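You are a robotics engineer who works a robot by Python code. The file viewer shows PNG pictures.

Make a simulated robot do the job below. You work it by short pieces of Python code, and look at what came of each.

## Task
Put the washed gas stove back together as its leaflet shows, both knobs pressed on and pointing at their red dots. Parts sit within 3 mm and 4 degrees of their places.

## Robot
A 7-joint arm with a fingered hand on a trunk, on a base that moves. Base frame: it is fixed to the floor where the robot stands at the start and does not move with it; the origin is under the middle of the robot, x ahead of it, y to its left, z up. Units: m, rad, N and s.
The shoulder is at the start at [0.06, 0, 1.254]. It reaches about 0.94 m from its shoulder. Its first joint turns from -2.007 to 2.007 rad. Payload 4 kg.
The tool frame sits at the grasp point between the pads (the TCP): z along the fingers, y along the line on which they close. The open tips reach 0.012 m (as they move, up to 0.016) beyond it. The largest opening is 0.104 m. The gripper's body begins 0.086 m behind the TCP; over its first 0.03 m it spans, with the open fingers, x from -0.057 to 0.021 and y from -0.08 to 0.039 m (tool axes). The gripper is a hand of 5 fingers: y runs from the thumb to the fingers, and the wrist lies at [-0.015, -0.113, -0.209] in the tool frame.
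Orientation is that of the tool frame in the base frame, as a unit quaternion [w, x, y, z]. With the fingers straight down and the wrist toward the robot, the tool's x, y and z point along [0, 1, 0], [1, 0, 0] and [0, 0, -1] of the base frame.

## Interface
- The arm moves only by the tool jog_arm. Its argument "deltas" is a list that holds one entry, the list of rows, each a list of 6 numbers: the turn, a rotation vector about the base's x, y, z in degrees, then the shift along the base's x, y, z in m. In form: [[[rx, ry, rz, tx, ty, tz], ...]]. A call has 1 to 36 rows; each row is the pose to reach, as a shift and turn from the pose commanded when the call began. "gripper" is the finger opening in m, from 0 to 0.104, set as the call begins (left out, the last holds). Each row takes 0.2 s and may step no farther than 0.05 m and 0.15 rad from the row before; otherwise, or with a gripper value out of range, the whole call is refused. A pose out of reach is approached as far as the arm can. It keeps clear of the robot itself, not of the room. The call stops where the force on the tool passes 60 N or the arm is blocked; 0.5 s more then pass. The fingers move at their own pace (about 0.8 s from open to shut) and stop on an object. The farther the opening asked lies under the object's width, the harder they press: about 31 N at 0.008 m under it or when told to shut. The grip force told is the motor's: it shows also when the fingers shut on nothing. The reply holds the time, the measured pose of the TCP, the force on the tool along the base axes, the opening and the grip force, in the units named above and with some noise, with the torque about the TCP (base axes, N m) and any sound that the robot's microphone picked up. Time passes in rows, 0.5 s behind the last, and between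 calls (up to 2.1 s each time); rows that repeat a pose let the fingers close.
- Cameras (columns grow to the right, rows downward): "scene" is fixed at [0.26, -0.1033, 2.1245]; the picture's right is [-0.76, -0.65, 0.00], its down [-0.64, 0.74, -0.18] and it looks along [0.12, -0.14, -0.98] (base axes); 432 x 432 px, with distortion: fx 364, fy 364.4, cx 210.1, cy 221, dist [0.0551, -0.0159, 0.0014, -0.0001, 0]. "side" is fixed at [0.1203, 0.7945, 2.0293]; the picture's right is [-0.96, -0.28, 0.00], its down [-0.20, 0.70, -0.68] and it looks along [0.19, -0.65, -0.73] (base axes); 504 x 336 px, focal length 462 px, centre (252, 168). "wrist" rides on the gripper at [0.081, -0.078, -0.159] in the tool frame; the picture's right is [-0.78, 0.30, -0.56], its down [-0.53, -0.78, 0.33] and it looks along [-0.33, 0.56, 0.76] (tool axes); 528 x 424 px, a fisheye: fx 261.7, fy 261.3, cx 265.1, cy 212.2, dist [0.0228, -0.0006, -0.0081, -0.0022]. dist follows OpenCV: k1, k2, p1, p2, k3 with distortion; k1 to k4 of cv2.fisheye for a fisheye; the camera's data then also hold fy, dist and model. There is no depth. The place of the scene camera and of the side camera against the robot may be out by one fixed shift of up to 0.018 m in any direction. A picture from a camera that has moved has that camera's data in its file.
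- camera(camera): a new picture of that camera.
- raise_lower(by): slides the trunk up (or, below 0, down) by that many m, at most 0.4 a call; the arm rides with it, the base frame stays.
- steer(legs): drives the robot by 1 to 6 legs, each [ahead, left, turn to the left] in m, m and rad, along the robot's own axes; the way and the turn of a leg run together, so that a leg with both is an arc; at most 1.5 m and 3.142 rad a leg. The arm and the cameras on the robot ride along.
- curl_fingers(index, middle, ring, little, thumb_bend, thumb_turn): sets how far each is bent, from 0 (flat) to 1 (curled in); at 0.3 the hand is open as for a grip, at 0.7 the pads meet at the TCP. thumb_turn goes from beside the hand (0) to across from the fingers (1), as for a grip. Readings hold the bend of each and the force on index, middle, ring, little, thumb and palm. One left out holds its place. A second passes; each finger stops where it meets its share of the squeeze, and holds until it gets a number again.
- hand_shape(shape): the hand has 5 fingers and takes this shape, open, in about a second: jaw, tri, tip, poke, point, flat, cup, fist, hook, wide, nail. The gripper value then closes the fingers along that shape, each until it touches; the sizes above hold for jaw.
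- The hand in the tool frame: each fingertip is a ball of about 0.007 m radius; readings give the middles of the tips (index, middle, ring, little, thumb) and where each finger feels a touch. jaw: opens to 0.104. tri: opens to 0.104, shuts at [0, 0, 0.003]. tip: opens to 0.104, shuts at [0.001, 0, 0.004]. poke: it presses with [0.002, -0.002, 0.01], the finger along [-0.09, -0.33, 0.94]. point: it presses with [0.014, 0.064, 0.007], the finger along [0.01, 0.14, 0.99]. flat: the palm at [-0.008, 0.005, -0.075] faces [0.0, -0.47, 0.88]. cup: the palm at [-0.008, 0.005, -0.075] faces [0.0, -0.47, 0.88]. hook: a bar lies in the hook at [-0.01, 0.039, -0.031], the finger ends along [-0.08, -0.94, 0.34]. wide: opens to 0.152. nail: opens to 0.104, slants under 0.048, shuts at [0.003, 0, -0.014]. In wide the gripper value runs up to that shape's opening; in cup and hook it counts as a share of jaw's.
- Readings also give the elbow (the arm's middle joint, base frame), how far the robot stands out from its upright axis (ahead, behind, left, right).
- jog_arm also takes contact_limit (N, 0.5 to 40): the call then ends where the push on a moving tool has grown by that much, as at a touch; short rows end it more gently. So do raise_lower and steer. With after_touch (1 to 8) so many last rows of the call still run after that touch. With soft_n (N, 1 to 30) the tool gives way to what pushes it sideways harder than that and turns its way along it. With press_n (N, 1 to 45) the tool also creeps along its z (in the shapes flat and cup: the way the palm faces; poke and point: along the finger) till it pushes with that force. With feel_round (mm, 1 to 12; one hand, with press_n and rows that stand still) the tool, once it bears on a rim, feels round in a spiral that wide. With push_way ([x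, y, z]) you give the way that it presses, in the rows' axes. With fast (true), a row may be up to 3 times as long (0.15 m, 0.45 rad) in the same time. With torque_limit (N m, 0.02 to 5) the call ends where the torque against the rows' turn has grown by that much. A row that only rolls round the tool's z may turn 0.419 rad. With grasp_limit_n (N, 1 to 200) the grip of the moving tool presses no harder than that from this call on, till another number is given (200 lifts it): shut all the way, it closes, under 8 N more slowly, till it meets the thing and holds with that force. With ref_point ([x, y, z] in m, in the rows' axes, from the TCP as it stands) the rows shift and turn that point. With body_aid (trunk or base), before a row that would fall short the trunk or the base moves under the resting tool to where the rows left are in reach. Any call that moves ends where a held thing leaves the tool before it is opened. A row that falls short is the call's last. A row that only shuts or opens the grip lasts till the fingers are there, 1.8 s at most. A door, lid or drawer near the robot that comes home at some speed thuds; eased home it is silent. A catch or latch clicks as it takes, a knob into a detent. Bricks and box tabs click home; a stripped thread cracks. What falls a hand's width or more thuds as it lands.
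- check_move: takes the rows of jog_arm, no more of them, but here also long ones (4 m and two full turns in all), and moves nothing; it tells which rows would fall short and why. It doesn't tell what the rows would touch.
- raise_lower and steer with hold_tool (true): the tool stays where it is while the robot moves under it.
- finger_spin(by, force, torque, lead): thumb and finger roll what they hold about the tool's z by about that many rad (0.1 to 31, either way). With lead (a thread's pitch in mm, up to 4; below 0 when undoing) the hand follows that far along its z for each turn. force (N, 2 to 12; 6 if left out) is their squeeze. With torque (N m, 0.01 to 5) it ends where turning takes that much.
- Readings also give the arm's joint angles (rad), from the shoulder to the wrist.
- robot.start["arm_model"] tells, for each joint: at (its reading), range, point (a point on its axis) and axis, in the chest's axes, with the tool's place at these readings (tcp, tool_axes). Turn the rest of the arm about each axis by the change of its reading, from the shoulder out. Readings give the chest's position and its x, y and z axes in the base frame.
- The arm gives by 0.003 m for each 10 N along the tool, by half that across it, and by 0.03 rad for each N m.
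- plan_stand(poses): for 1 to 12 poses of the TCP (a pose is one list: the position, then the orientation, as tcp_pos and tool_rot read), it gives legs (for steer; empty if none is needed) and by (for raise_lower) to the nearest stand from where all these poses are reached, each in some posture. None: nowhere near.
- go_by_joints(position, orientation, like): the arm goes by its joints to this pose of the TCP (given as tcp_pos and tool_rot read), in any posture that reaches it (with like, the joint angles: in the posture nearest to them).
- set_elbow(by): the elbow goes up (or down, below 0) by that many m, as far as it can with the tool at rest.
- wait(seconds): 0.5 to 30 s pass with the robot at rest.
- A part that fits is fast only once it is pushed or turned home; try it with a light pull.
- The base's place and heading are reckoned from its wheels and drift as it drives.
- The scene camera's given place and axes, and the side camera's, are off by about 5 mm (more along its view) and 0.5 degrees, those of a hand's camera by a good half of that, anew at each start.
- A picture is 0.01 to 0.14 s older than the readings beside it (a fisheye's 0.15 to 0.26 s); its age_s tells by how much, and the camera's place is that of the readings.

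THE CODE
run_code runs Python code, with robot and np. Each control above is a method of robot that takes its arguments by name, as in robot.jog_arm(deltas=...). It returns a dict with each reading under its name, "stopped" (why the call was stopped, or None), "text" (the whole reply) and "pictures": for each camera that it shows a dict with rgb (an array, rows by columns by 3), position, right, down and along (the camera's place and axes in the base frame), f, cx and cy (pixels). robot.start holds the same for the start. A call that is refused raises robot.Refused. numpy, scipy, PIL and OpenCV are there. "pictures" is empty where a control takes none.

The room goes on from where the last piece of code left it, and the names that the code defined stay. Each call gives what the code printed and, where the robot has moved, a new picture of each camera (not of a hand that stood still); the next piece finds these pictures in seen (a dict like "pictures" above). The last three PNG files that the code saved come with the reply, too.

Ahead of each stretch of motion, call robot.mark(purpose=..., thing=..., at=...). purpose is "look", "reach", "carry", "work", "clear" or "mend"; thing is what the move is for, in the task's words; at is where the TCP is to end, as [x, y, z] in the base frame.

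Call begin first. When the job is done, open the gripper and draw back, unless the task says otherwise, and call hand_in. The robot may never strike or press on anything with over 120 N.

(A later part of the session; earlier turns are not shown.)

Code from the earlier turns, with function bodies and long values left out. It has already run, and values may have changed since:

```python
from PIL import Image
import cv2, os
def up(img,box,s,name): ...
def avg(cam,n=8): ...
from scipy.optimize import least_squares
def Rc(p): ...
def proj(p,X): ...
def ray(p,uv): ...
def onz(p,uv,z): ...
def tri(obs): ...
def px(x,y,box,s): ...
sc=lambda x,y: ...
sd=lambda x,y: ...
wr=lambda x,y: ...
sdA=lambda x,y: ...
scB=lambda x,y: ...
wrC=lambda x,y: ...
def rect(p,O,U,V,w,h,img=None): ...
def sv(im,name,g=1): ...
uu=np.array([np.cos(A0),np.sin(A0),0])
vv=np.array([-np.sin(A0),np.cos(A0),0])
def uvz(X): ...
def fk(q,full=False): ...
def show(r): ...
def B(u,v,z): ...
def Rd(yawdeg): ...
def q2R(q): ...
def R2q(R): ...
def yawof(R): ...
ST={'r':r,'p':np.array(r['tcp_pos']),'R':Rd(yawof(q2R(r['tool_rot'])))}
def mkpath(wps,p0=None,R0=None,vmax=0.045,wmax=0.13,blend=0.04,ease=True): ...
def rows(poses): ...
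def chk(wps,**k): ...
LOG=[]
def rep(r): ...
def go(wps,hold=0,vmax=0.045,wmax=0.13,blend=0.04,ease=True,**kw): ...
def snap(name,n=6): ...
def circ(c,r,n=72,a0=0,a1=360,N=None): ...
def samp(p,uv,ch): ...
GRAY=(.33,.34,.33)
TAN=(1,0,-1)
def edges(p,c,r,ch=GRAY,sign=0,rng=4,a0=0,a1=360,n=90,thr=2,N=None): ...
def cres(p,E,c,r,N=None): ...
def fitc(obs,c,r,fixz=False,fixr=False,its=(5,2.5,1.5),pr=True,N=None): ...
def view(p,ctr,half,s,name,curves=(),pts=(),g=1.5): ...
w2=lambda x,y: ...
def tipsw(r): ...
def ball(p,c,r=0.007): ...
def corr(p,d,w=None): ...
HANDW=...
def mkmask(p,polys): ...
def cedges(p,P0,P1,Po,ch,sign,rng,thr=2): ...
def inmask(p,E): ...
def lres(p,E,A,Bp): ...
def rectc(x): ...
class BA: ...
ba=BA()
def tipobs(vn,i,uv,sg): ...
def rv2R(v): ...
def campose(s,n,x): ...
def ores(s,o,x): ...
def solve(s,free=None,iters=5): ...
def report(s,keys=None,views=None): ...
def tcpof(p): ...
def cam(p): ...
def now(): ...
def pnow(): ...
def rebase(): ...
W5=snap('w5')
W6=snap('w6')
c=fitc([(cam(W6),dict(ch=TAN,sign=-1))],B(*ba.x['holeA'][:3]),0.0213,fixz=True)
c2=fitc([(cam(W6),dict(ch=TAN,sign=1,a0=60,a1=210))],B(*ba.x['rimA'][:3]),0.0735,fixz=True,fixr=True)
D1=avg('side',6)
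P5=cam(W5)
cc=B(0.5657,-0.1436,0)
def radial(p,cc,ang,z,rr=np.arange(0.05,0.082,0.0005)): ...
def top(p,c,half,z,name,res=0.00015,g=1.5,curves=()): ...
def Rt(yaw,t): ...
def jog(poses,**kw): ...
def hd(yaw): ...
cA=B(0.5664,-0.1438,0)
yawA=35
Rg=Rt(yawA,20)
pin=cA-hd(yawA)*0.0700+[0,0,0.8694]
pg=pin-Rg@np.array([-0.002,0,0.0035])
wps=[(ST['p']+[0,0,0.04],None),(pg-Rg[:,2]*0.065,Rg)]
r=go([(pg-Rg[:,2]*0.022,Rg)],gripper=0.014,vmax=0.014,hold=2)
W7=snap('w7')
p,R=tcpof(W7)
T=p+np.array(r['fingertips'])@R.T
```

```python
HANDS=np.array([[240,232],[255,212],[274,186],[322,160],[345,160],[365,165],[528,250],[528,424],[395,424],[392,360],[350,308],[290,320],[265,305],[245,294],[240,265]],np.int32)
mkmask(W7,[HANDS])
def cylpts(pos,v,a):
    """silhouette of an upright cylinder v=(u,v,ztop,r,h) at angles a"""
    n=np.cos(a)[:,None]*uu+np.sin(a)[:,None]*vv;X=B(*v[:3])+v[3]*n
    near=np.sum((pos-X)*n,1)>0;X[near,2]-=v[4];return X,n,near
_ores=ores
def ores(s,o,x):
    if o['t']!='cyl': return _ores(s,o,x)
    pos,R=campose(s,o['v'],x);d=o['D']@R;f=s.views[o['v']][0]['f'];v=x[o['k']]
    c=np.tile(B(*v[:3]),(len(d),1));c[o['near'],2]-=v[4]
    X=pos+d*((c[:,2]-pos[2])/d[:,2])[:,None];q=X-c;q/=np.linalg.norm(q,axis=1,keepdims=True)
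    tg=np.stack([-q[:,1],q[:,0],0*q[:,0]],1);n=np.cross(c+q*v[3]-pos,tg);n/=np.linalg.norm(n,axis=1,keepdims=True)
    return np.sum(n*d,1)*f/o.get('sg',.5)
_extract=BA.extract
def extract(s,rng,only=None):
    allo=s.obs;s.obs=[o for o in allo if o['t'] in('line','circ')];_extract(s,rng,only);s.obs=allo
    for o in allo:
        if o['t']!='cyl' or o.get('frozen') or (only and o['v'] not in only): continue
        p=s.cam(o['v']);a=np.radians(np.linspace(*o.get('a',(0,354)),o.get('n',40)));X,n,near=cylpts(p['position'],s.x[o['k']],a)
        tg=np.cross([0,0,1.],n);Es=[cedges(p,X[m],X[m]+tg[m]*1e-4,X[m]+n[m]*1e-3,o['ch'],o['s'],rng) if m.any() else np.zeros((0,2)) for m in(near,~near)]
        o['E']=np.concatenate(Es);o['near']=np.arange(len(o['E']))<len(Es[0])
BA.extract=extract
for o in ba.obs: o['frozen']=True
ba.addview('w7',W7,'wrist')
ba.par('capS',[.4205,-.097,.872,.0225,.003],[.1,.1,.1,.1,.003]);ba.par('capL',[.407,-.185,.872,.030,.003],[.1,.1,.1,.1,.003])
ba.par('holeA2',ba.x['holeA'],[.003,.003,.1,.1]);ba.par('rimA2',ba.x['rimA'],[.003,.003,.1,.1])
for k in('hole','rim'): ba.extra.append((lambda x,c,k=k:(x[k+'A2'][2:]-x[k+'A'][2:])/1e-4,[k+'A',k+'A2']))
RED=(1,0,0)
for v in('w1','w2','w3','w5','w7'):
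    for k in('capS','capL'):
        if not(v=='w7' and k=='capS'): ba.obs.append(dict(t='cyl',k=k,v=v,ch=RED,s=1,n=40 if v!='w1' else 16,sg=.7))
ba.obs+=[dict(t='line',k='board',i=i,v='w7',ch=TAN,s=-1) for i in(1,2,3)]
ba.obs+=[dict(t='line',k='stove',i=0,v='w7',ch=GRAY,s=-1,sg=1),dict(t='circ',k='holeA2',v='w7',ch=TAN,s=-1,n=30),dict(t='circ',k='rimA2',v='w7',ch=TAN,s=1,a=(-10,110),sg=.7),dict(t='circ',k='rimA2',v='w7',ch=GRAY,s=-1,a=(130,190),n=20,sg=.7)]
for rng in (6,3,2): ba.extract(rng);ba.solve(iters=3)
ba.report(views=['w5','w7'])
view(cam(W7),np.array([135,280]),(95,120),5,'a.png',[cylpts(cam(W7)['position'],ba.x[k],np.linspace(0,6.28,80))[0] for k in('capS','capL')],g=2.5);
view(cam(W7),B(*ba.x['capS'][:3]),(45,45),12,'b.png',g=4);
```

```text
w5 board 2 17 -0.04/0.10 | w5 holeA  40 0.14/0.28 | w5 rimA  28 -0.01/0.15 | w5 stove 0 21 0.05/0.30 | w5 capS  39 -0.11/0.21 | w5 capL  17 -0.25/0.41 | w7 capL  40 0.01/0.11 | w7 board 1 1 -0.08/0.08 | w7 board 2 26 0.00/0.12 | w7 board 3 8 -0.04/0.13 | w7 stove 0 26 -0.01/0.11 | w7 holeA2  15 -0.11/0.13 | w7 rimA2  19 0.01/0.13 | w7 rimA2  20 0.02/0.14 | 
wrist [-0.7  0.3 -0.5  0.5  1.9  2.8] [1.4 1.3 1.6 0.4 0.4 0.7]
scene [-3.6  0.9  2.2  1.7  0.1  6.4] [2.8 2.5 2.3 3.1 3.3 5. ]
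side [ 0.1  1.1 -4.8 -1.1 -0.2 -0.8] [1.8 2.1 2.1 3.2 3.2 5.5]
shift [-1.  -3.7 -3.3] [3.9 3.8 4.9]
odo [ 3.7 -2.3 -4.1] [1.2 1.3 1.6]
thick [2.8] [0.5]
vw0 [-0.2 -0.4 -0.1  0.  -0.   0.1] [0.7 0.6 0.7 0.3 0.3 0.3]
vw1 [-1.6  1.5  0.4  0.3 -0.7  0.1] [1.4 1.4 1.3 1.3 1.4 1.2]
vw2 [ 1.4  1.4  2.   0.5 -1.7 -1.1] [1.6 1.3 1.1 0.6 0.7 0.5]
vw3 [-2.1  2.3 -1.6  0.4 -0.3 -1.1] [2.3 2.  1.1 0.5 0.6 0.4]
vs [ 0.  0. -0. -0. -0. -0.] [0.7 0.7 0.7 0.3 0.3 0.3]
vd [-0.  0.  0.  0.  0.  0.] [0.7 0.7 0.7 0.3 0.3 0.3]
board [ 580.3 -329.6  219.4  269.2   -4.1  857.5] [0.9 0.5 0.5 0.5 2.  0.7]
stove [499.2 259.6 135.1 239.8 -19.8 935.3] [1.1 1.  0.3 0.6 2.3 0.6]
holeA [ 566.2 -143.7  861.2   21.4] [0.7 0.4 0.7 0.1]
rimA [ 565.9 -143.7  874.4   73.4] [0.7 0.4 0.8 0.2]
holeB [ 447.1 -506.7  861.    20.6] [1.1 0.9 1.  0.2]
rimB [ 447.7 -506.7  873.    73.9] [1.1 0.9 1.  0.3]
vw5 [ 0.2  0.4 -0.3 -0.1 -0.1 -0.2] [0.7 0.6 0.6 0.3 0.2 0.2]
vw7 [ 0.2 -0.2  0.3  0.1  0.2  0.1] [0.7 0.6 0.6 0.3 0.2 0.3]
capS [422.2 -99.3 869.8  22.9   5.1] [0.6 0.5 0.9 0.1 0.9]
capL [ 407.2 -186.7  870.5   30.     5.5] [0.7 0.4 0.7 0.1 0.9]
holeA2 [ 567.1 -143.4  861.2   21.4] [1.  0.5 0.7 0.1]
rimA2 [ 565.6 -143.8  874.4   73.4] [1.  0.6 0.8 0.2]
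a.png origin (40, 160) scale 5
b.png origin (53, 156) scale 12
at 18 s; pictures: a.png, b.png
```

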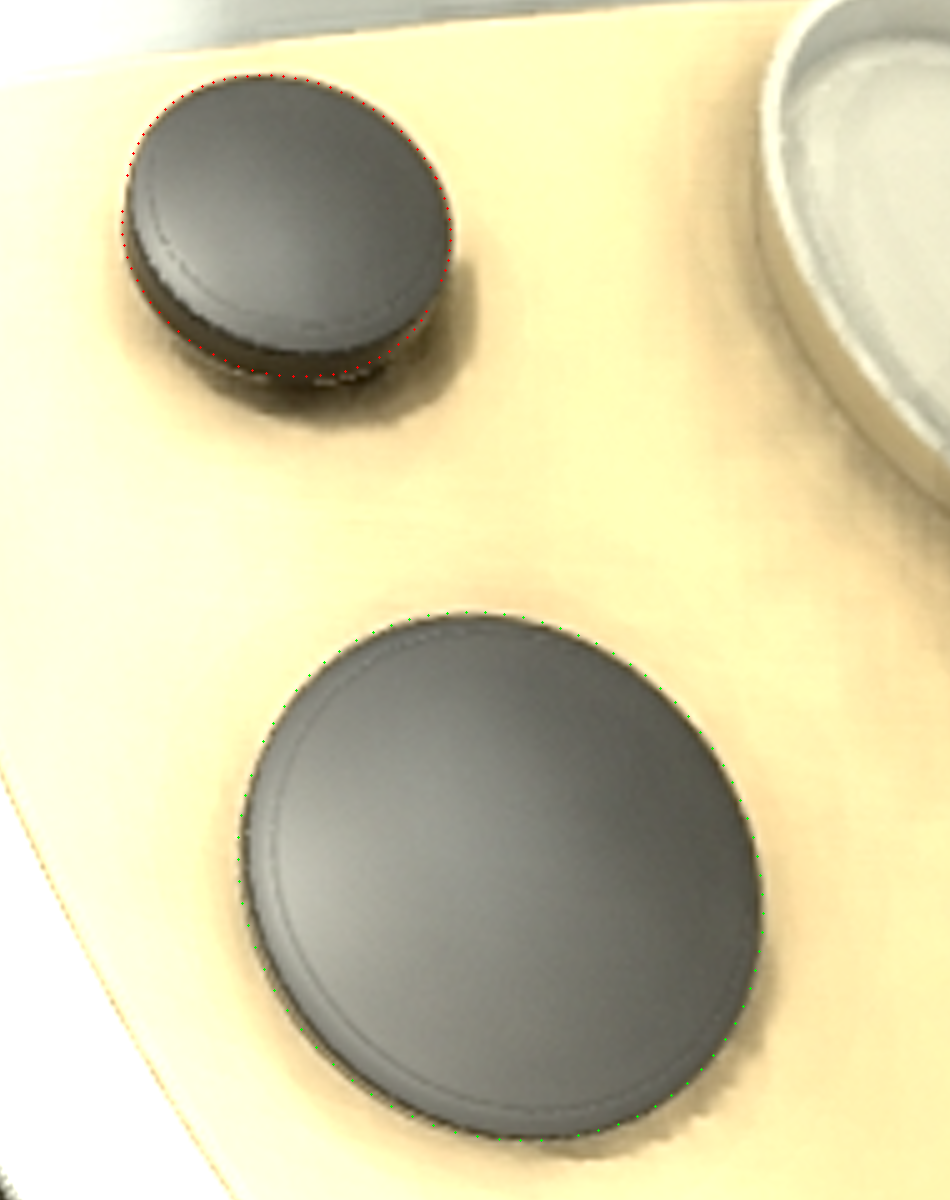

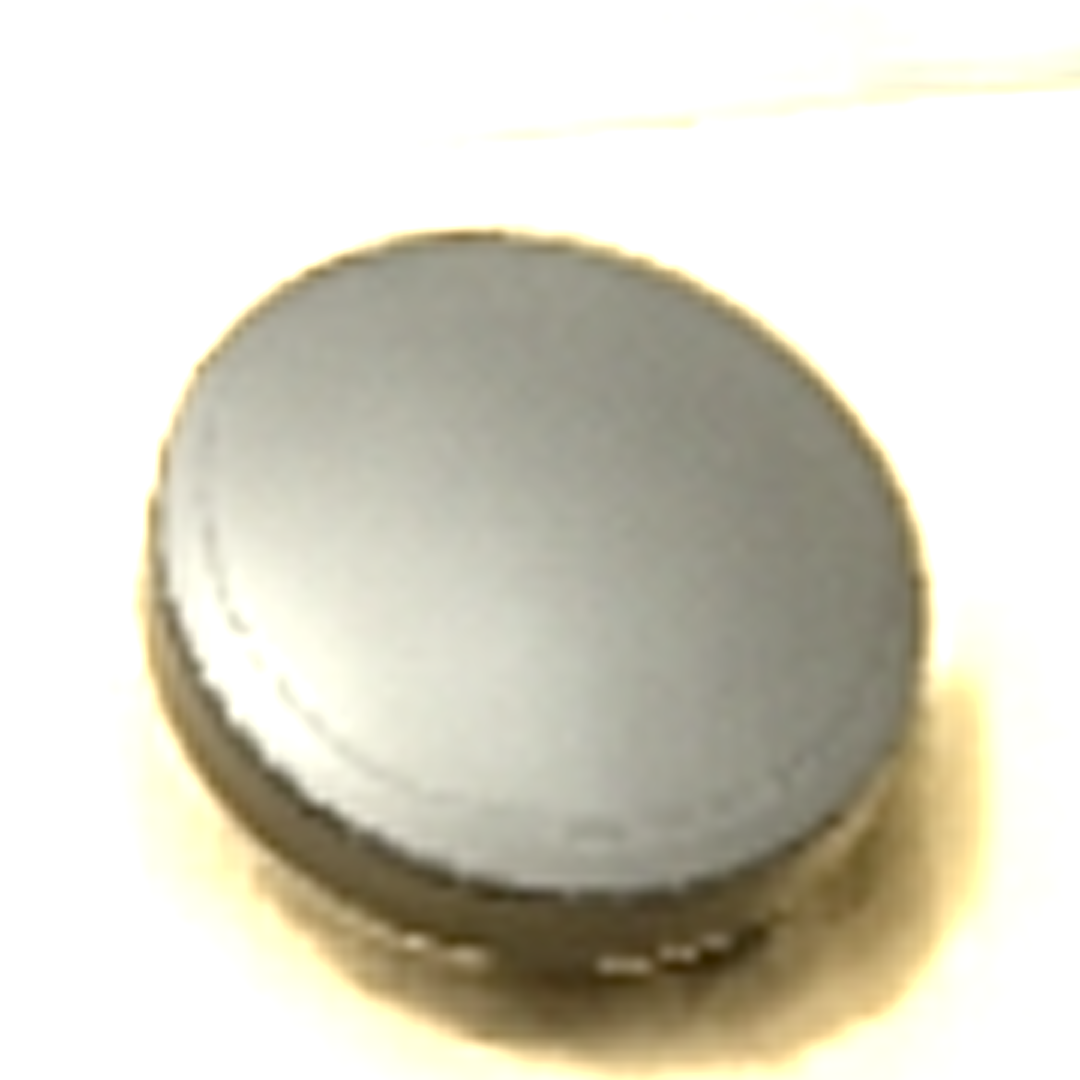

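```python
cA=B(0.566,-0.1437,0);Rg=Rt(yawA,24)
pin=cA-hd(yawA)*0.0704+[0,0,0.8692]
pg=pin-Rg@np.array([0,0.0003,0.0017]);print(uvz(pg))
robot.mark(purpose='reach',thing='drip tray',at=pg.tolist())
r=go([(pg-Rg[:,2]*0.014,Rg),(pg,Rg)],gripper=0.018,vmax=0.006,wmax=0.04,contact_limit=4,hold=1);print(r['fingertips']);p,R=pnow()
T=p+np.array(r['fingertips'])@R.T
print('tip radii',np.linalg.norm((T-cA)[:,:2],axis=1),'z',T[:,2])
if r['stopped'] is None and abs(p[2]-pg[2])<0.002:
    r=jog([(ST['p'],ST['R'])],gripper=0.0);print(r['text'])
W8=snap('w8');mkmask(W8,[HANDS])
view(cam(W8),pin,(120,110),5,'a.png',[circ(cA+[0,0,.874],.0735,200)],g=1.8);
```

```text
[[ 0.5075 -0.1846  0.8706]]
t 19.6 stop: stopped in row 6: the force on the tool changed by as much as was asked; the commanded pose now lies on the row's line, as far along as the tool got | uvz [ 0.5078 -0.1848  0.8779] yaw 34.9 tilt [19.32 13.37] err mm [ 0.3 -0.2  7.3]
   F [ 0.  -0.1  1.2] T [-0.01 -0.   -0.05] w 0.017 gf 0.0 ff [0.1, 0.1, 0.0, 0.1, 1.4, 0.1] q [0.4, 1.23, 0.056, 1.95, -0.958, -1.047, -0.072]
   >> touch: [-, -, -, -, [0.0038, -0.0187, 0.0115]]
   >> joints allow a turn about the tool's z of: [6.283, -4.887]
   >> stopped in row 6: the force on the tool changed by as much as was asked; the commanded pose now lies on the row's line, as far along as the tool got
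[[0.0088, 0.016, 0.0038], [-0.009, 0.0161, 0.0043], [-0.0253, -0.0073, -0.0556], [-0.0362, -0.0075, -0.062], [-0.0002, -0.0157, 0.0036]]
now [ 0.506  -0.1861  0.8774] yaw 34.86 tilt [19.18 13.42] err [0. 0. 0.]
tip radii [0.0579 0.0577 0.106  0.1118 0.0863] z [0.8804 0.88   0.9251 0.9308 0.8677]
a.png origin (134, 150) scale 5
at 20 s; pictures: scene, wrist, side, a.png
```

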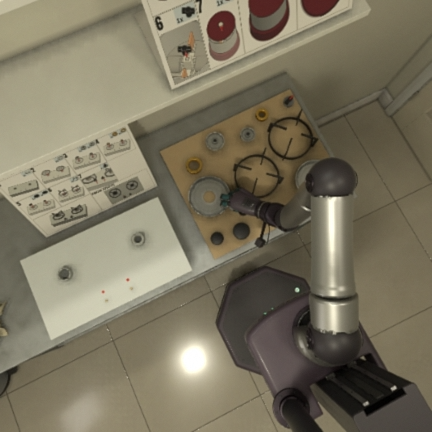

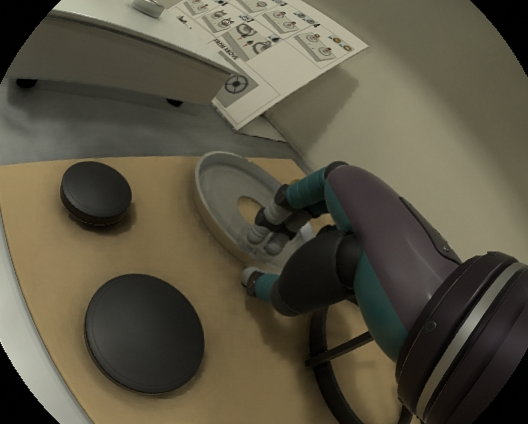

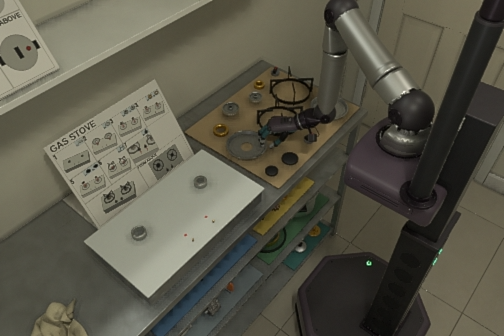

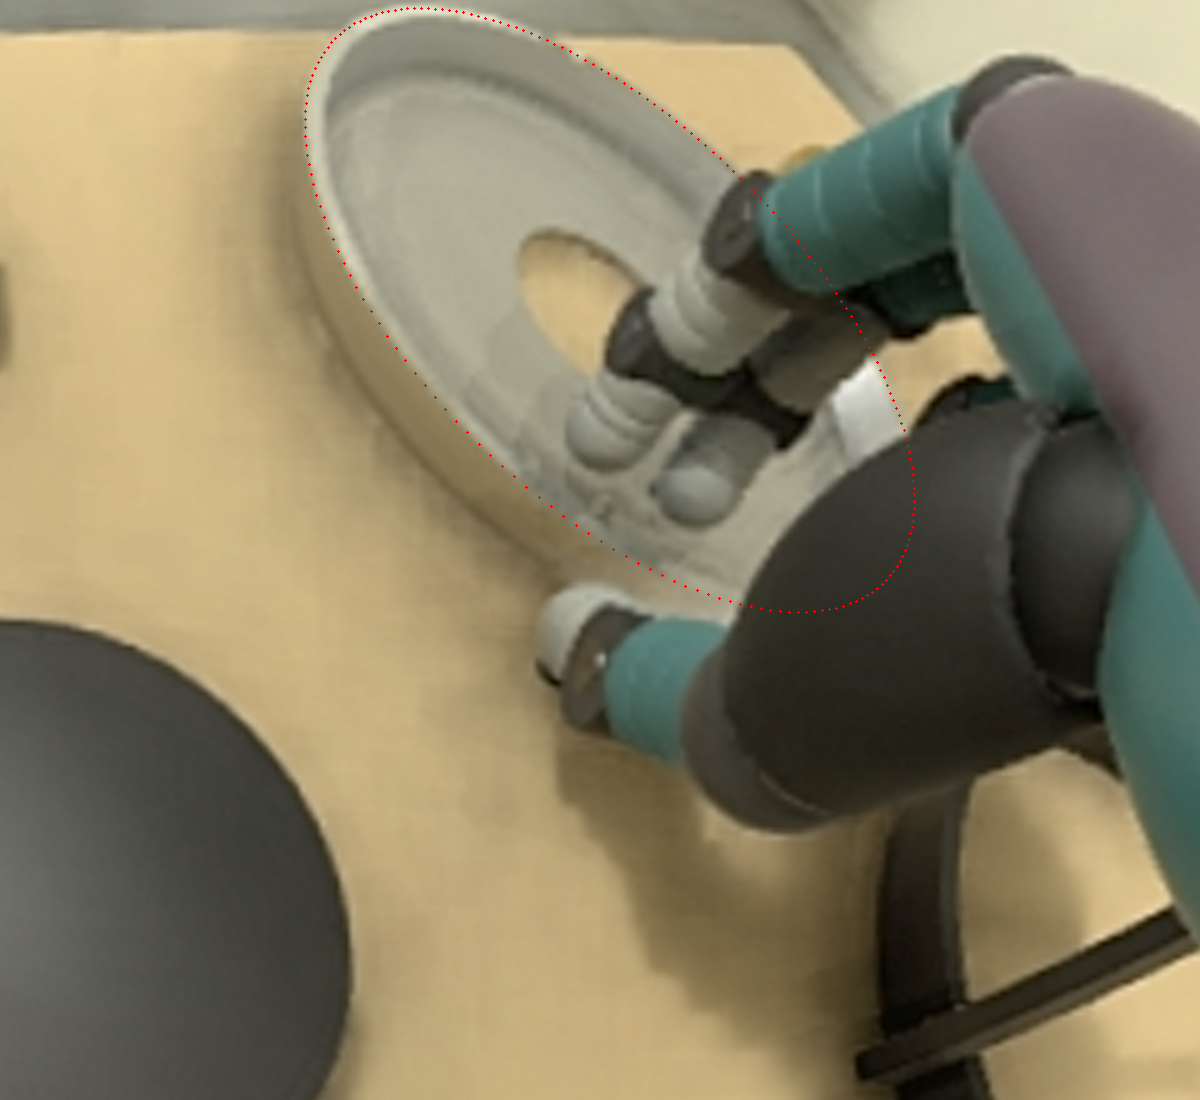

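```python
Rg=Rt(yawA,20)
pg=cA-hd(yawA)*0.0712+[0,0,0.8733]
r=go([(pg,Rg)],gripper=0.012,vmax=0.003,wmax=0.04,contact_limit=6,hold=0);print(r['fingertips']);p,R=pnow()
T=p+np.array(r['fingertips'])@R.T
print('tip radii',np.linalg.norm((T-cA)[:,:2],axis=1),'z',T[:,2])
```

```text
t 20.6 stop: None | uvz [ 0.5074 -0.1846  0.8743] yaw 35.1 tilt [16.44 11.3 ] err mm [-0.3 -0.1  1. ]
   F [1.2 1.3 2.3] T [ 0.01  0.03 -0.01] w 0.0122 gf 0.1 ff [0.0, 0.0, 0.1, 0.0, 3.0, 0.0] q [0.365, 1.203, 0.054, 1.951, -0.932, -0.97, -0.052]
   >> touch: [-, -, -, -, [0.0044, -0.0146, 0.0113]]
   >> joints allow a turn about the tool's z of: [6.283, -4.887]
[[0.0085, 0.0148, 0.0042], [-0.0085, 0.0141, 0.0031], [-0.0252, -0.0071, -0.0558], [-0.0362, -0.0075, -0.062], [-0.0004, -0.0121, 0.0016]]
now [ 0.5078 -0.1845  0.8741] yaw 34.97 tilt [16.47 11.31] err [0. 0. 0.]
tip radii [0.0564 0.0574 0.1004 0.1061 0.0819] z [0.8753 0.8761 0.9239 0.9297 0.8683]
at 21 s; pictures: scene, wrist, side
```

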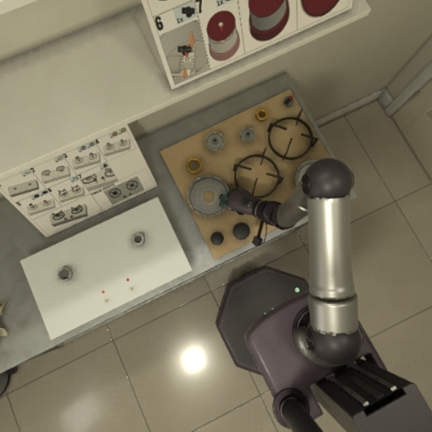

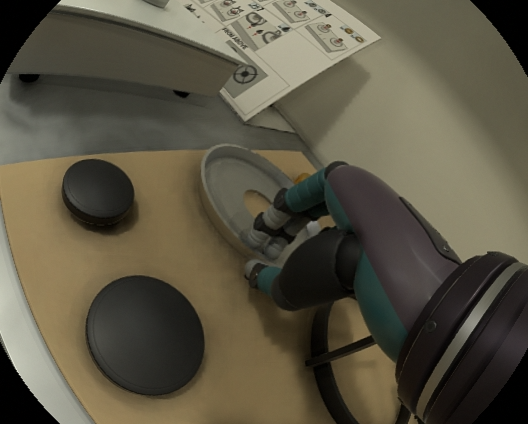

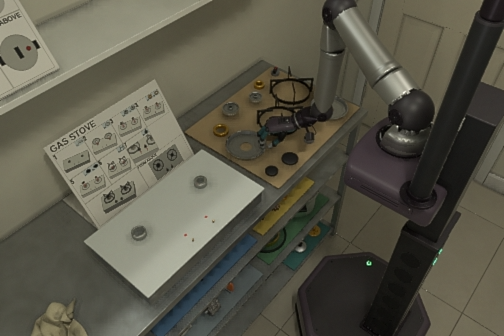

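```python
r=jog([(ST['p']+[0,0,-0.0005],ST['R'])]*2,gripper=0.0);print(r['fingertips']);p,R=pnow()
T=p+np.array(r['fingertips'])@R.T
print('tip radii',np.linalg.norm((T-cA)[:,:2],axis=1),'z',T[:,2])
W8=snap('w8');mkmask(W8,[HANDS])
view(cam(W8),pin,(120,110),5,'a.png',[circ(cA+[0,0,.8745],.0735,200)],g=1.8);
```

```text
t 22.3 stop: None | uvz [ 0.5086 -0.1846  0.8734] yaw 35.1 tilt [16.55 11.27] err mm [ 0.8 -0.2 -0.2]
   F [0.2 0.6 0.2] T [ 0.07 -0.03 -0.06] w 0.0002 gf 31.4 ff [15.9, 14.5, 0.0, 0.0, 29.6, 0.0] q [0.367, 1.208, 0.054, 1.95, -0.93, -0.974, -0.056]
   >> touch: [[0.0099, 0.0023, 0.0041], [-0.0092, 0.0018, 0.0031], -, -, [-0.0006, -0.0007, 0.0019]]
   >> joints allow a turn about the tool's z of: [6.283, -4.887]
[[0.0093, 0.0058, 0.0036], [-0.0092, 0.005, 0.0032], [-0.0247, -0.0067, -0.0622], [-0.0363, -0.0068, -0.0668], [-0.0007, -0.0051, 0.0019]]
now [ 0.5081 -0.1849  0.8728] yaw 34.98 tilt [16.49 11.41] err [0. 0. 0.]
tip radii [0.0649 0.066  0.1022 0.1073 0.0752] z [0.8715 0.8716 0.9288 0.9331 0.8693]
a.png origin (137, 149) scale 5
at 22 s; pictures: scene, wrist, side, a.png
```

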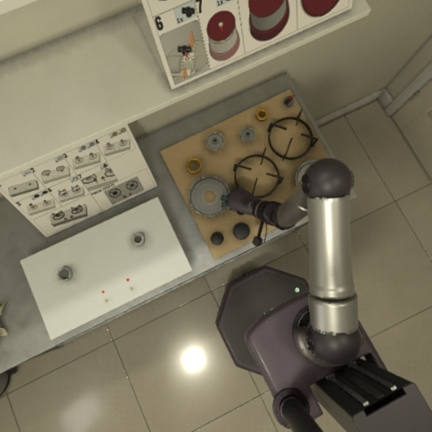

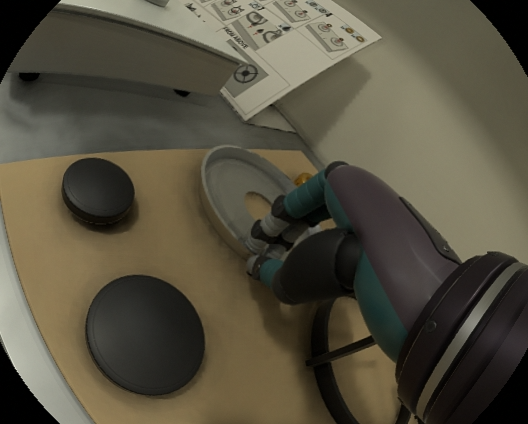

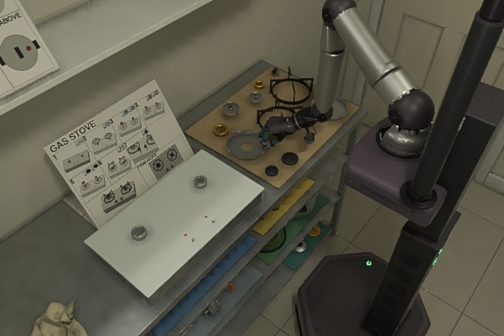

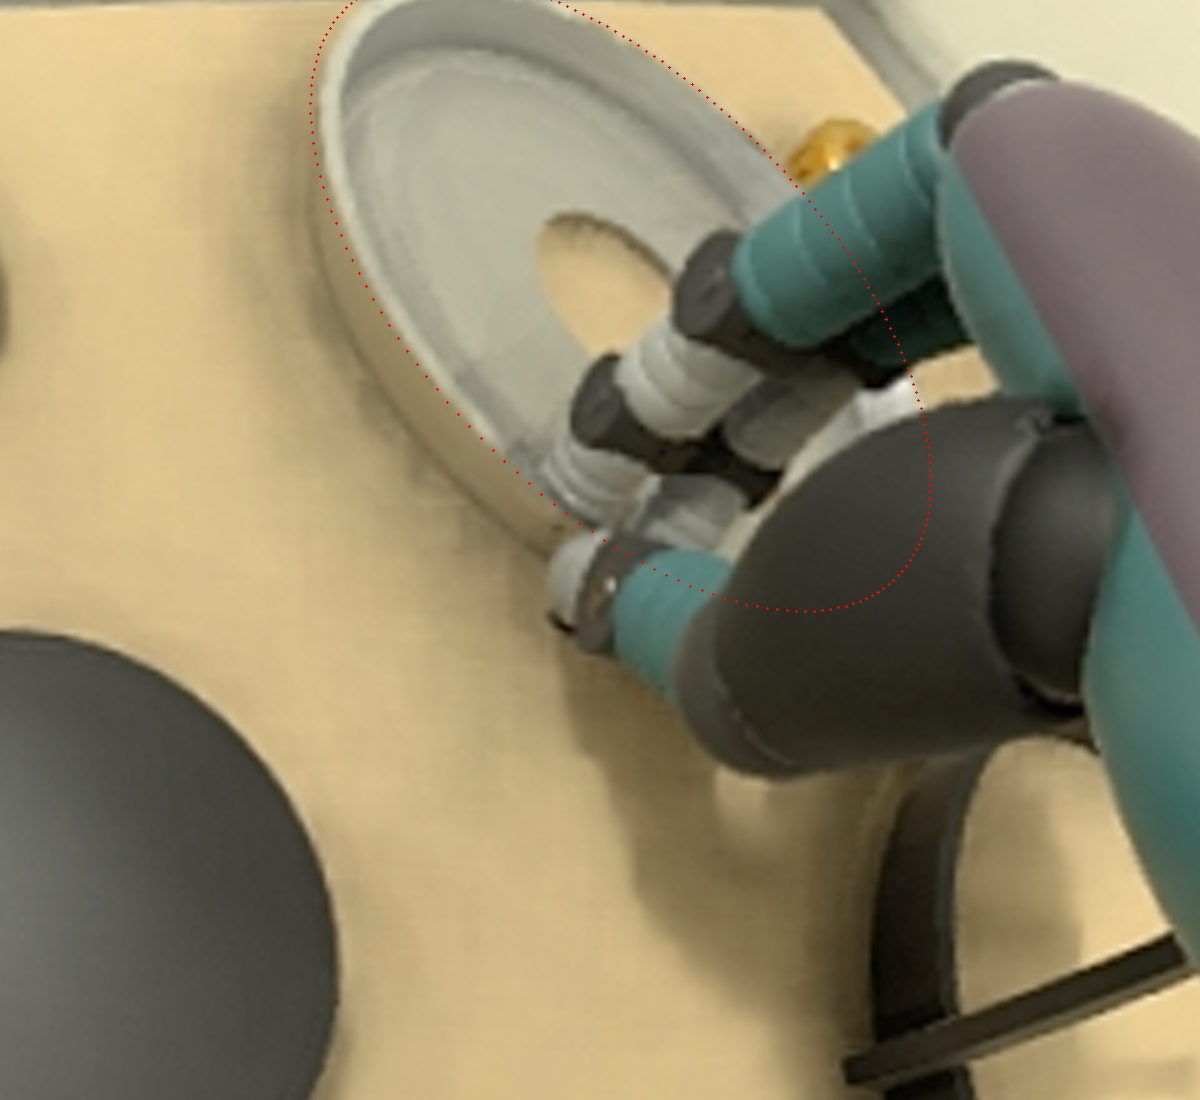

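```python
robot.mark(purpose='carry',thing='drip tray',at=B(0.485,0.333,0.95).tolist())
r=go([(ST['p']+[0,0,0.012],None),(ST['p']+B(-0.005,0.0,0.125),None)],vmax=0.025,hold=3);print(r['fingertips']);p,R=pnow()
W9=snap('w9');mkmask(W9,[HANDS])
view(cam(W9),p,(120,130),4.5,'a.png',g=1.8);
```

```text
t 24.4 stop: None | uvz [ 0.5036 -0.1832  0.9968] yaw 35.1 tilt [16.42 11.2 ] err mm [ 0.5  1.7 -1. ]
   F [-0.3  0.8 -1.7] T [-0.03  0.08  0.01] w 0.0002 gf 30.9 ff [14.7, 15.4, 0.1, 0.0, 30.5, 0.0] q [0.386, 0.803, 0.079, 2.15, -1.047, -0.85, 0.155]
   >> mean force: [-0.16, -0.1, -0.57]
   >> touch: [[0.0104, 0.0018, 0.0029], [-0.0084, 0.0024, 0.003], -, -, [0.0013, -0.0011, 0.0027]]
   >> joints allow a turn about the tool's z of: [6.283, -5.061]
[[0.0093, 0.0058, 0.0036], [-0.0078, 0.006, 0.0038], [-0.0248, -0.0036, -0.066], [-0.037, -0.0054, -0.0697], [0.0005, -0.0059, 0.0023]]
now [ 0.5024 -0.1833  0.9971] yaw 34.99 tilt [16.3  11.22] err [0. 0. 0.]
a.png origin (141, 128) scale 4.5
at 24 s; pictures: scene, wrist, side, a.png
```

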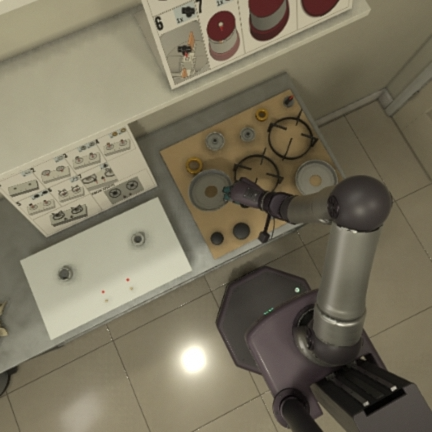

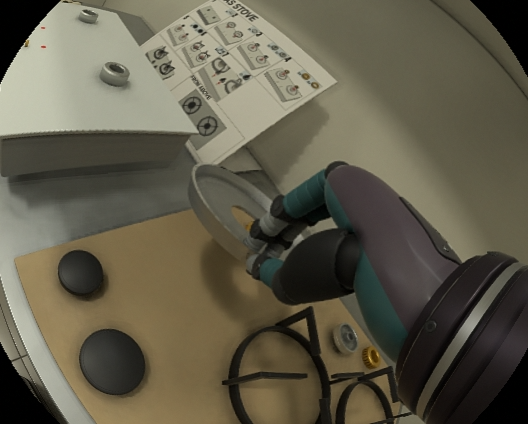

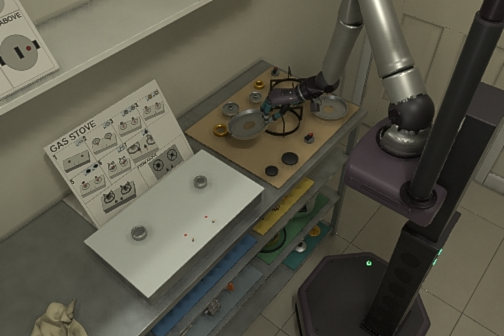

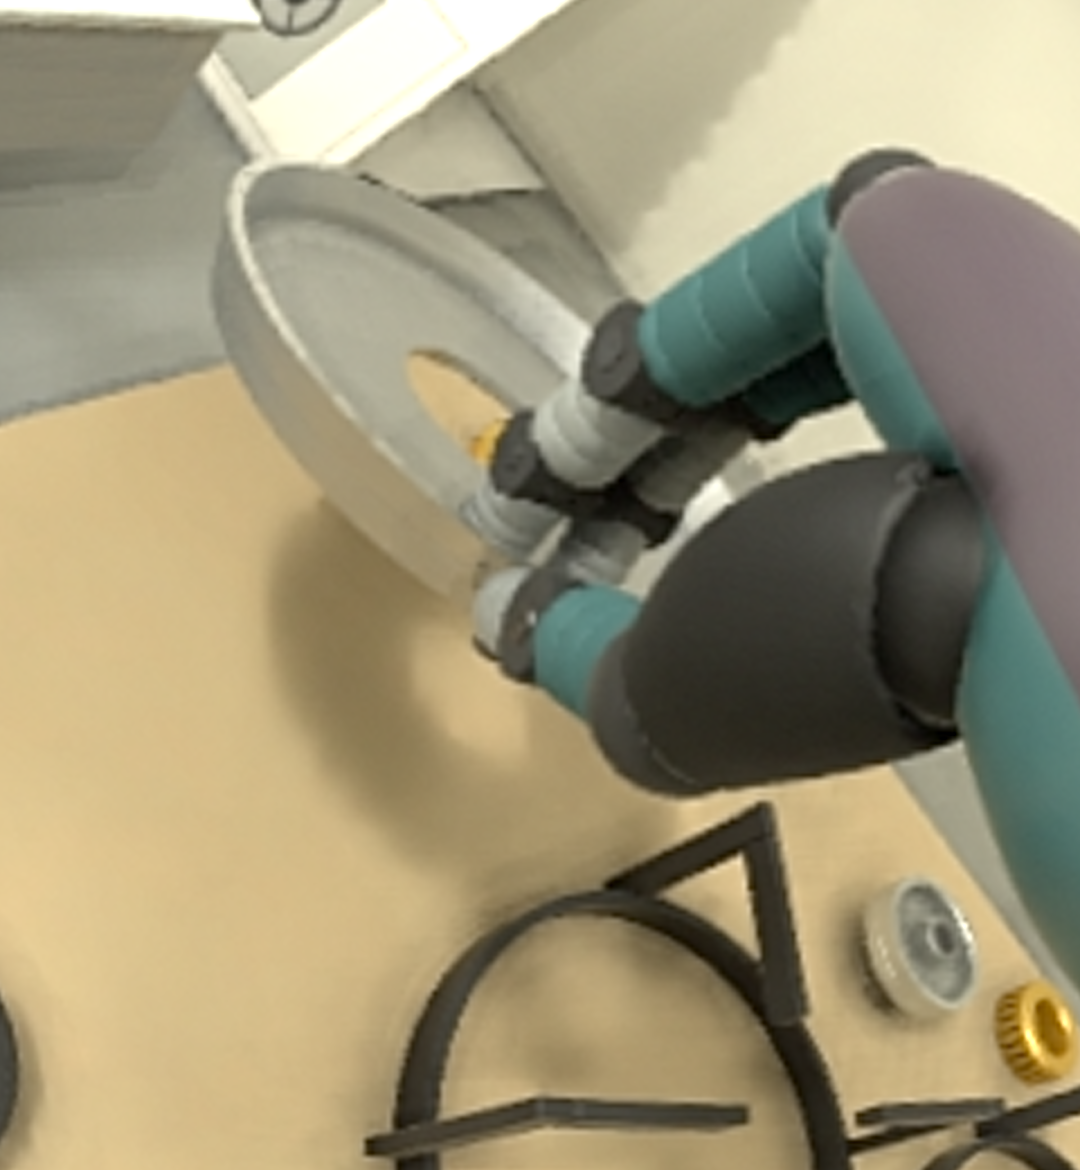

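```python
def Nof(a): n=np.array([0,0,1.])+a[0]*uu+a[1]*vv;return n/np.linalg.norm(n)
def fitbody(obs,c,a,its=(5,3,2),prior=None,sa=1.0,pr=True):
    """obs: (view, r, h, a0, a1, ch, sign[, n]); c = axis point at h=0; a = lean of the axis (u,v)"""
    x=np.r_[c,a]*1e3;x0=x.copy()
    for rng in its:
        c,N=x[:3]/1e3,Nof(x[3:]/1e3);Es=[]
        for o in obs:
            p,r_,h,a0,a1,ch,sg=o[:7];n=o[7] if len(o)>7 else max(8,int((a1-a0)/4));cc=c+h*N
            Es.append(cedges(p,circ(cc,r_,n,a0,a1,N),circ(cc,r_,n,a0+1,a1+1,N),circ(cc,r_*1.02,n,a0,a1,N),ch,sg,rng,thr=1.2))
        def f(x):
            c,N=x[:3]/1e3,Nof(x[3:]/1e3)
            return np.concatenate([cres(o[0],E,c+o[2]*N,o[1],N) for o,E in zip(obs,Es) if len(E)]+([prior(c,N)] if prior else [])+[(x[3:]-x0[3:])/1e3/sa*0.3])
        s=least_squares(f,x,loss='soft_l1',f_scale=0.3);x=s.x
    c,N=x[:3]/1e3,Nof(x[3:]/1e3)
    if pr: print('c',uvz(c)[0],'lean deg',np.round(np.degrees(x[3:]/1e3),2),'n',[len(E) for E in Es],'med',[round(float(np.median(np.abs(cres(o[0],E,c+o[2]*N,o[1],N)))),2) for o,E in zip(obs,Es) if len(E)],'sd',np.round(0.3*np.sqrt(np.diag(np.linalg.pinv(s.jac.T@s.jac))),2))
    return c,N,Es
P9=cam(W9);p,R=tcpof(W9)
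w9=lambda x,y:px(x,y,(141,128),4.5)
clicks=np.array([w9(*q) for q in[(227,205),(245,168),(290,159),(350,171),(430,208),(520,270),(580,325),(240,262),(290,355),(370,455)]])
hole=np.array([w9(*q) for q in[(406,362),(420,349),(455,362),(495,395),(420,405),(455,445)]])
def f(x):
    c,N=x[:3]/1e3,Nof(x[3:]/1e3);return np.r_[cres(P9,clicks,c+0.0132*N,0.0734,N),cres(P9,hole,c,0.0214,N)]
c0=p+hd(35)*0.069+[0,0,-0.026]
s=least_squares(f,np.r_[c0,0.17,0.12]*1e3);c,a=s.x[:3]/1e3,s.x[3:]/1e3;print(uvz(c),np.degrees(a),s.fun)
def trayobs(P,y):
    return [(P,0.0734,0.0132,y+35,y+150,GRAY,-1),(P,0.0702,0.0132,y+20,y+150,GRAY,1),(P,0.0734,0.0132,y-45,y+10,GRAY,-1),(P,0.0214,0,y-40,y+150,TAN,-1)]
c,N,Es=fitbody(trayobs(P9,35),c,a,its=(2.5,1.5))
view(P9,c,(70,60),9,'a.png',[circ(c+0.0132*N,0.0734,120,N=N),circ(c,0.0214,N=N),circ(c-0.003*N,0.0685,120,N=N)],Es,g=1.8);
HT=(R.T@(c-p),R.T@N);print(HT)
view(P9,np.array([80,48]),(62,48),11,'b.png',g=1.3);
view(P9,np.array([235,80]),(105,90),6.5,'c.png',g=1.3);
```

```text
[[ 0.5586 -0.1434  0.9653]] [12.484   7.8536] [-0.3013 -0.3453  0.2333  0.0627 -0.0619  0.1984  1.0056  0.2563 -0.1571 -1.1194  0.6809 -0.8665 -0.3214  0.7761  1.1717  1.1058]
c [ 0.5517 -0.1472  0.9712] lean deg [13.58  8.23] n [23, 27, 6, 40] med [0.2, 0.13, 0.13, 1.13] sd [0.89 0.14 0.57 2.21 3.12]
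a.png origin (179, 163) scale 9
(array([0.0015, 0.0484, 0.0453]), array([-0.0198,  0.5829, -0.8123]))
b.png origin (18, 0) scale 11
c.png origin (130, -10) scale 6.5
at 24 s; pictures: a.png, b.png, c.png
```

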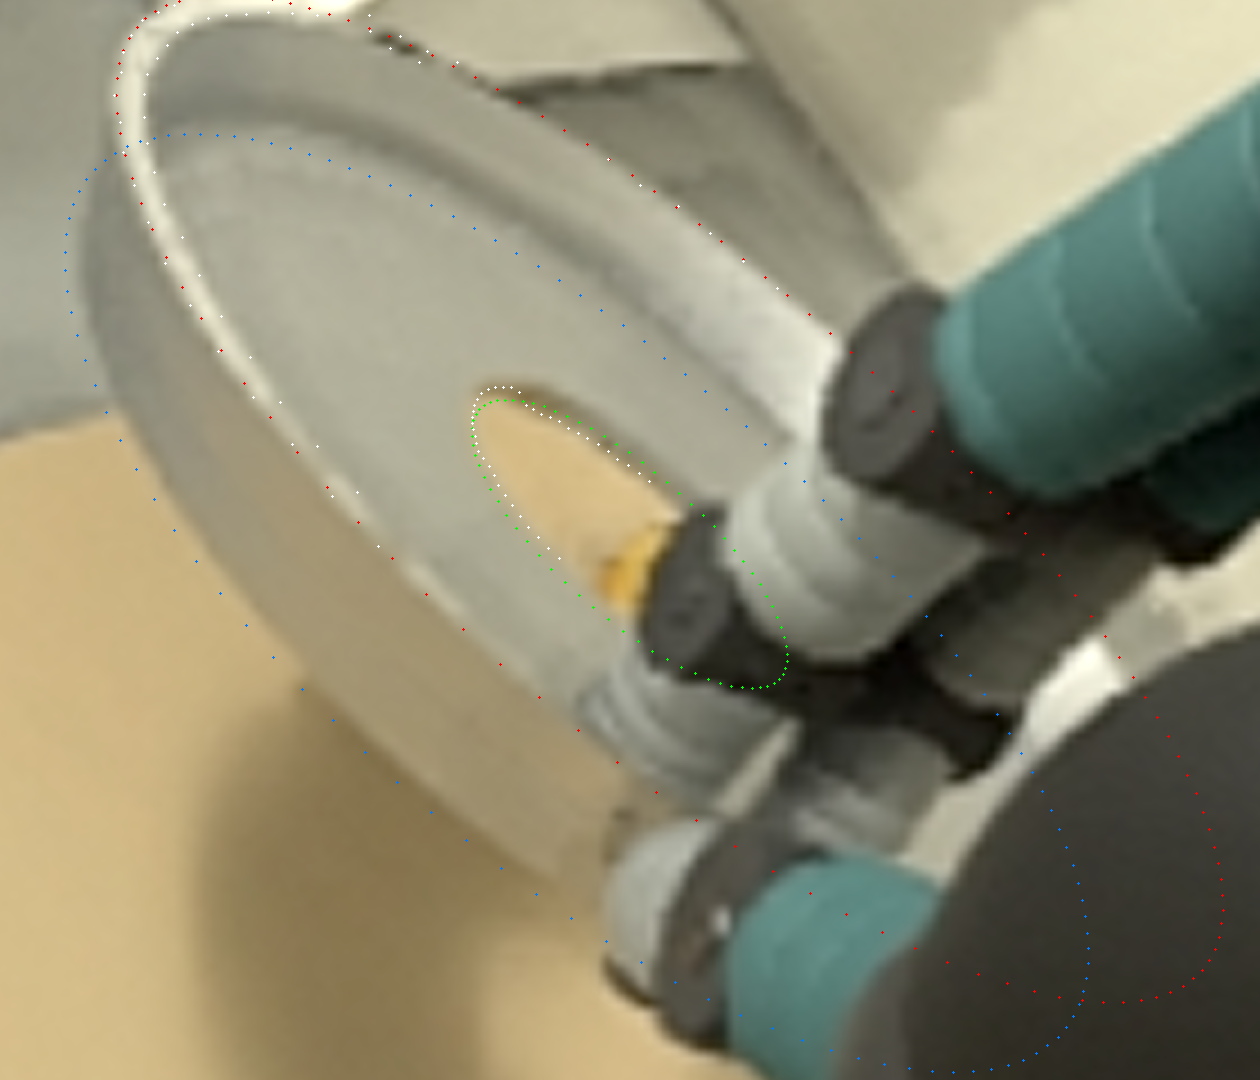

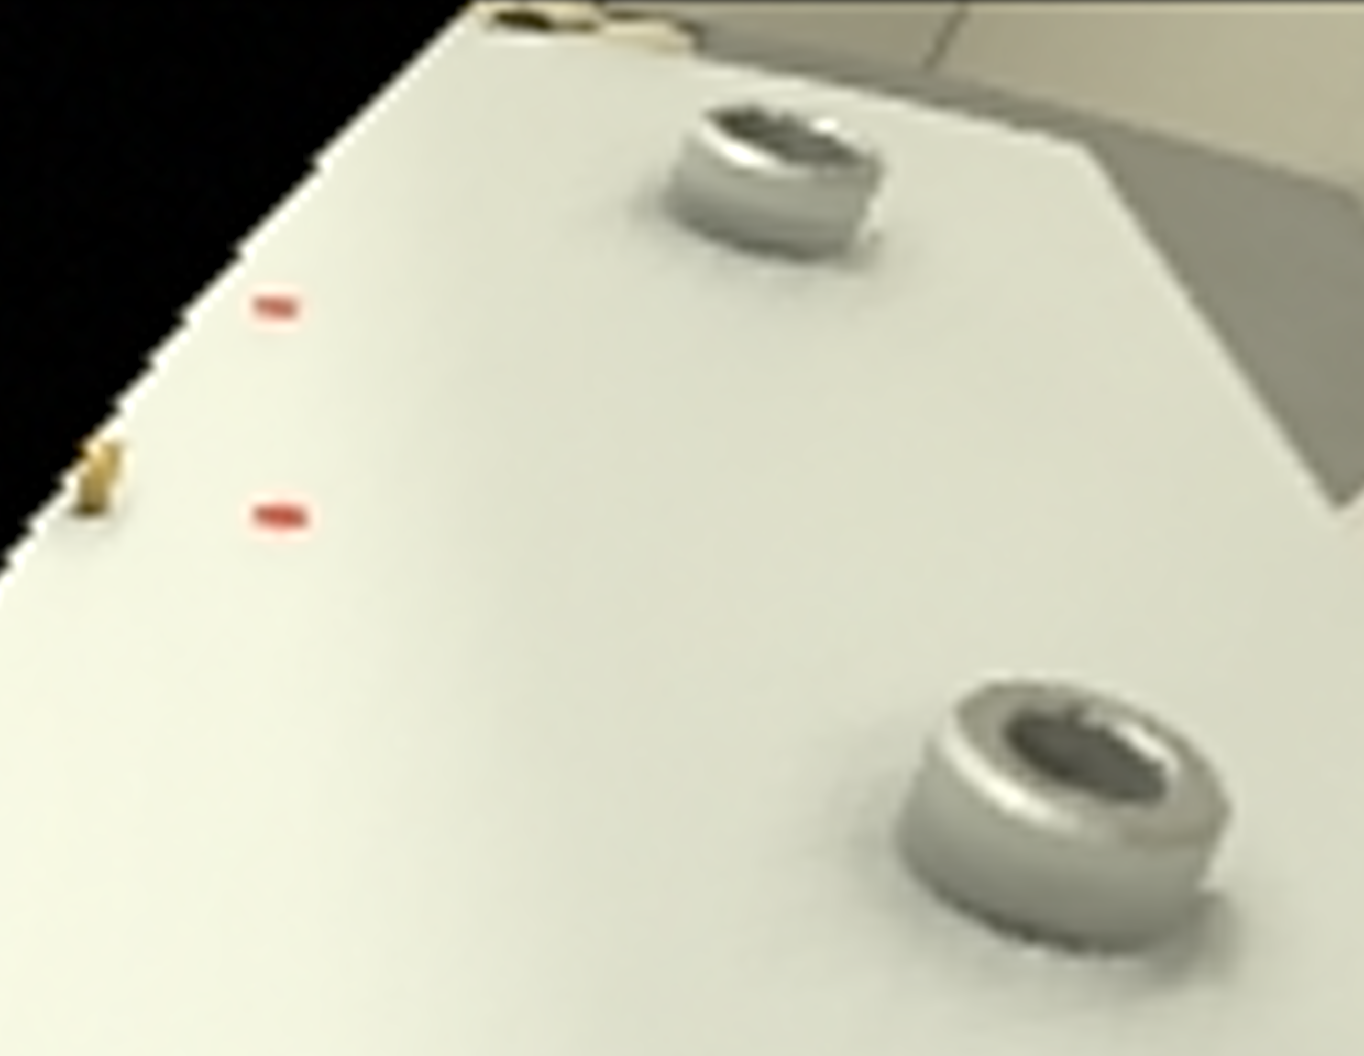

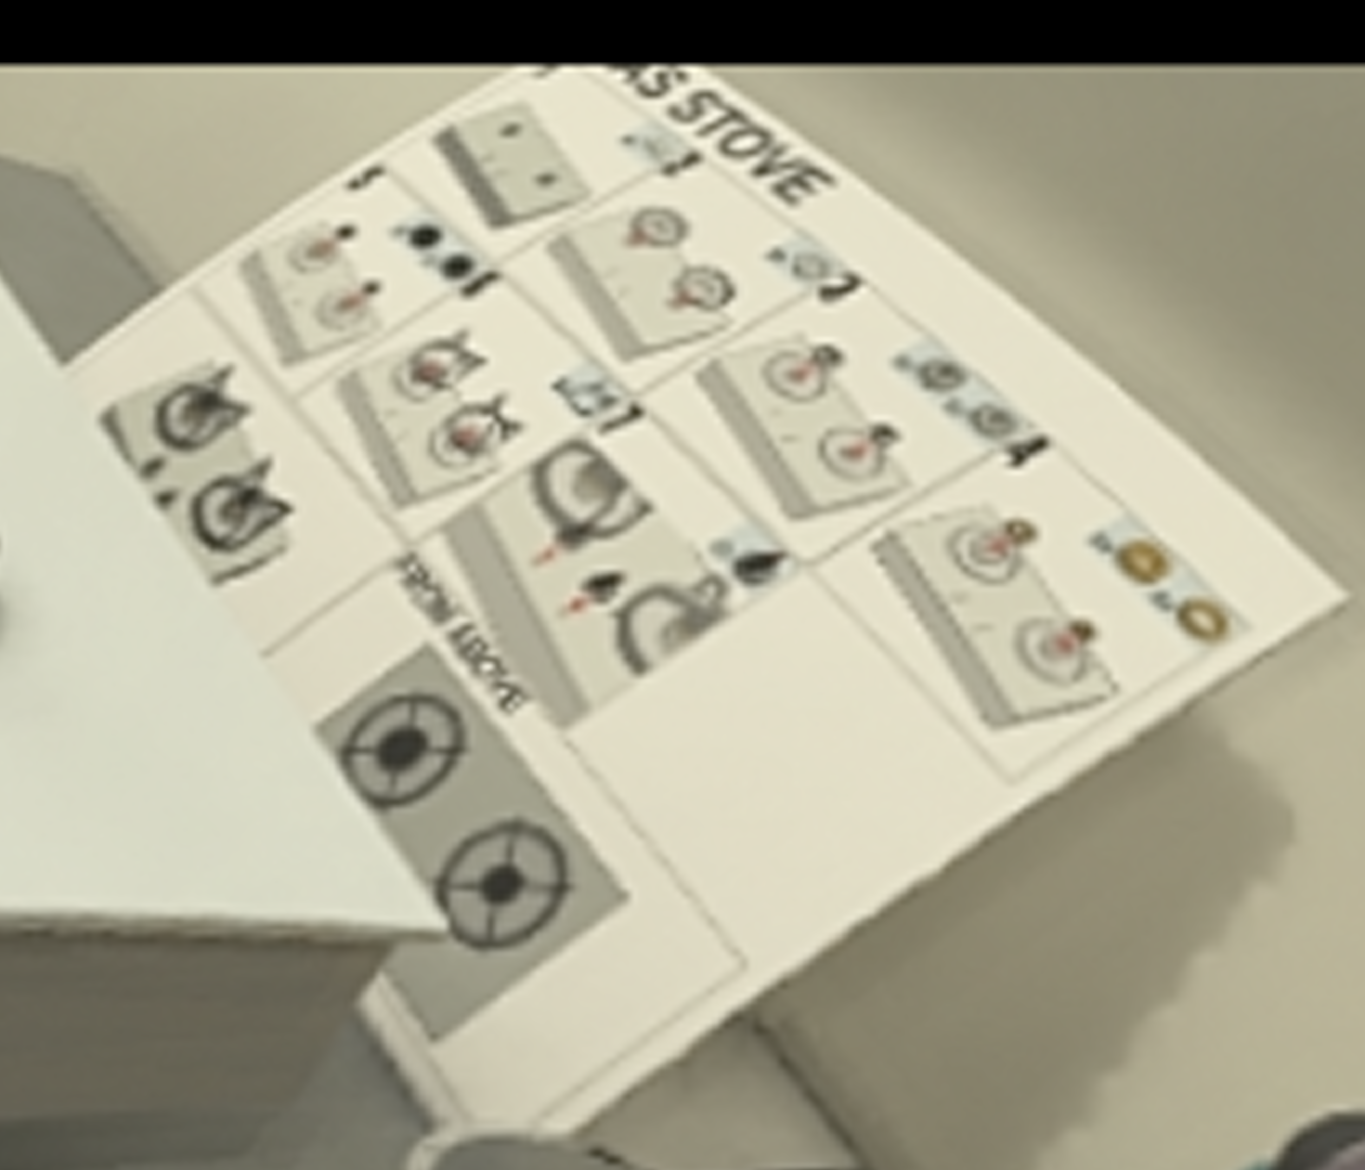

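```python
SC,SD=ba.cam('s'),ba.cam('d')
b9=lambda x,y:px(x,y,(18,0),11);s6=lambda x,y:px(x,y,(10,190),6)
zs=0.936
for n,o in dict(dotR=[(SC,s6(706,538)),(SD,sd(618,651)),(P9,b9(280,516))],dotL=[(SC,s6(559,611)),(SD,sd(557,705)),(P9,b9(276,307))],
   stemR=[(SC,s6(728,591)),(SD,sd(640,664)),(P9,b9(99,477))],stemL=[(SC,s6(579,663)),(SD,sd(579,720))],
   cupR=[(SC,s6(766,294)),(SD,px(142,877,(180,55),7)),(P9,b9(1090,752))],cupL=[(SC,s6(325,502)),(SD,sd(416,692)),(P9,b9(785,137))]).items():
    X,e=tri(o);print(n,uvz(X)[0],e)
cR=B(0.525,0.138,0.953);cL=B(0.53,0.386,0.953)
view(P9,np.array([102,48]),(45,45),14,'a.png',[circ(cR,0.02),circ(cR-[0,0,.017],0.02),circ(cL,0.02),circ(cL-[0,0,.017],0.02)],g=1.3);
```

```text
dotR [0.4269 0.2192 0.9362] [array([-0. ,  0.1]), array([-0.1, -0.1]), array([-0.1,  0.1])]
dotL [0.4284 0.3028 0.9366] [array([-0. , -0.1]), array([0. , 0.1]), array([-0.1, -0.1])]
stemR [0.3968 0.2198 0.9409] [array([-0.2, -0.1]), array([ 0.1, -0.1]), array([-0.4,  0.2])]
stemL [0.3985 0.3036 0.9402] [array([-0., -0.]), array([0., 0.])]
cupR [0.5267 0.1344 0.9538] [array([-0.1,  0.1]), array([-0. , -0.1]), array([0. , 0.2])]
cupL [0.5315 0.3828 0.9542] [array([0.2, 0.3]), array([-0. ,  0.2]), array([ 0.7, -0.1])]
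a.png origin (57, 3) scale 14
at 24 s; pictures: a.png
```

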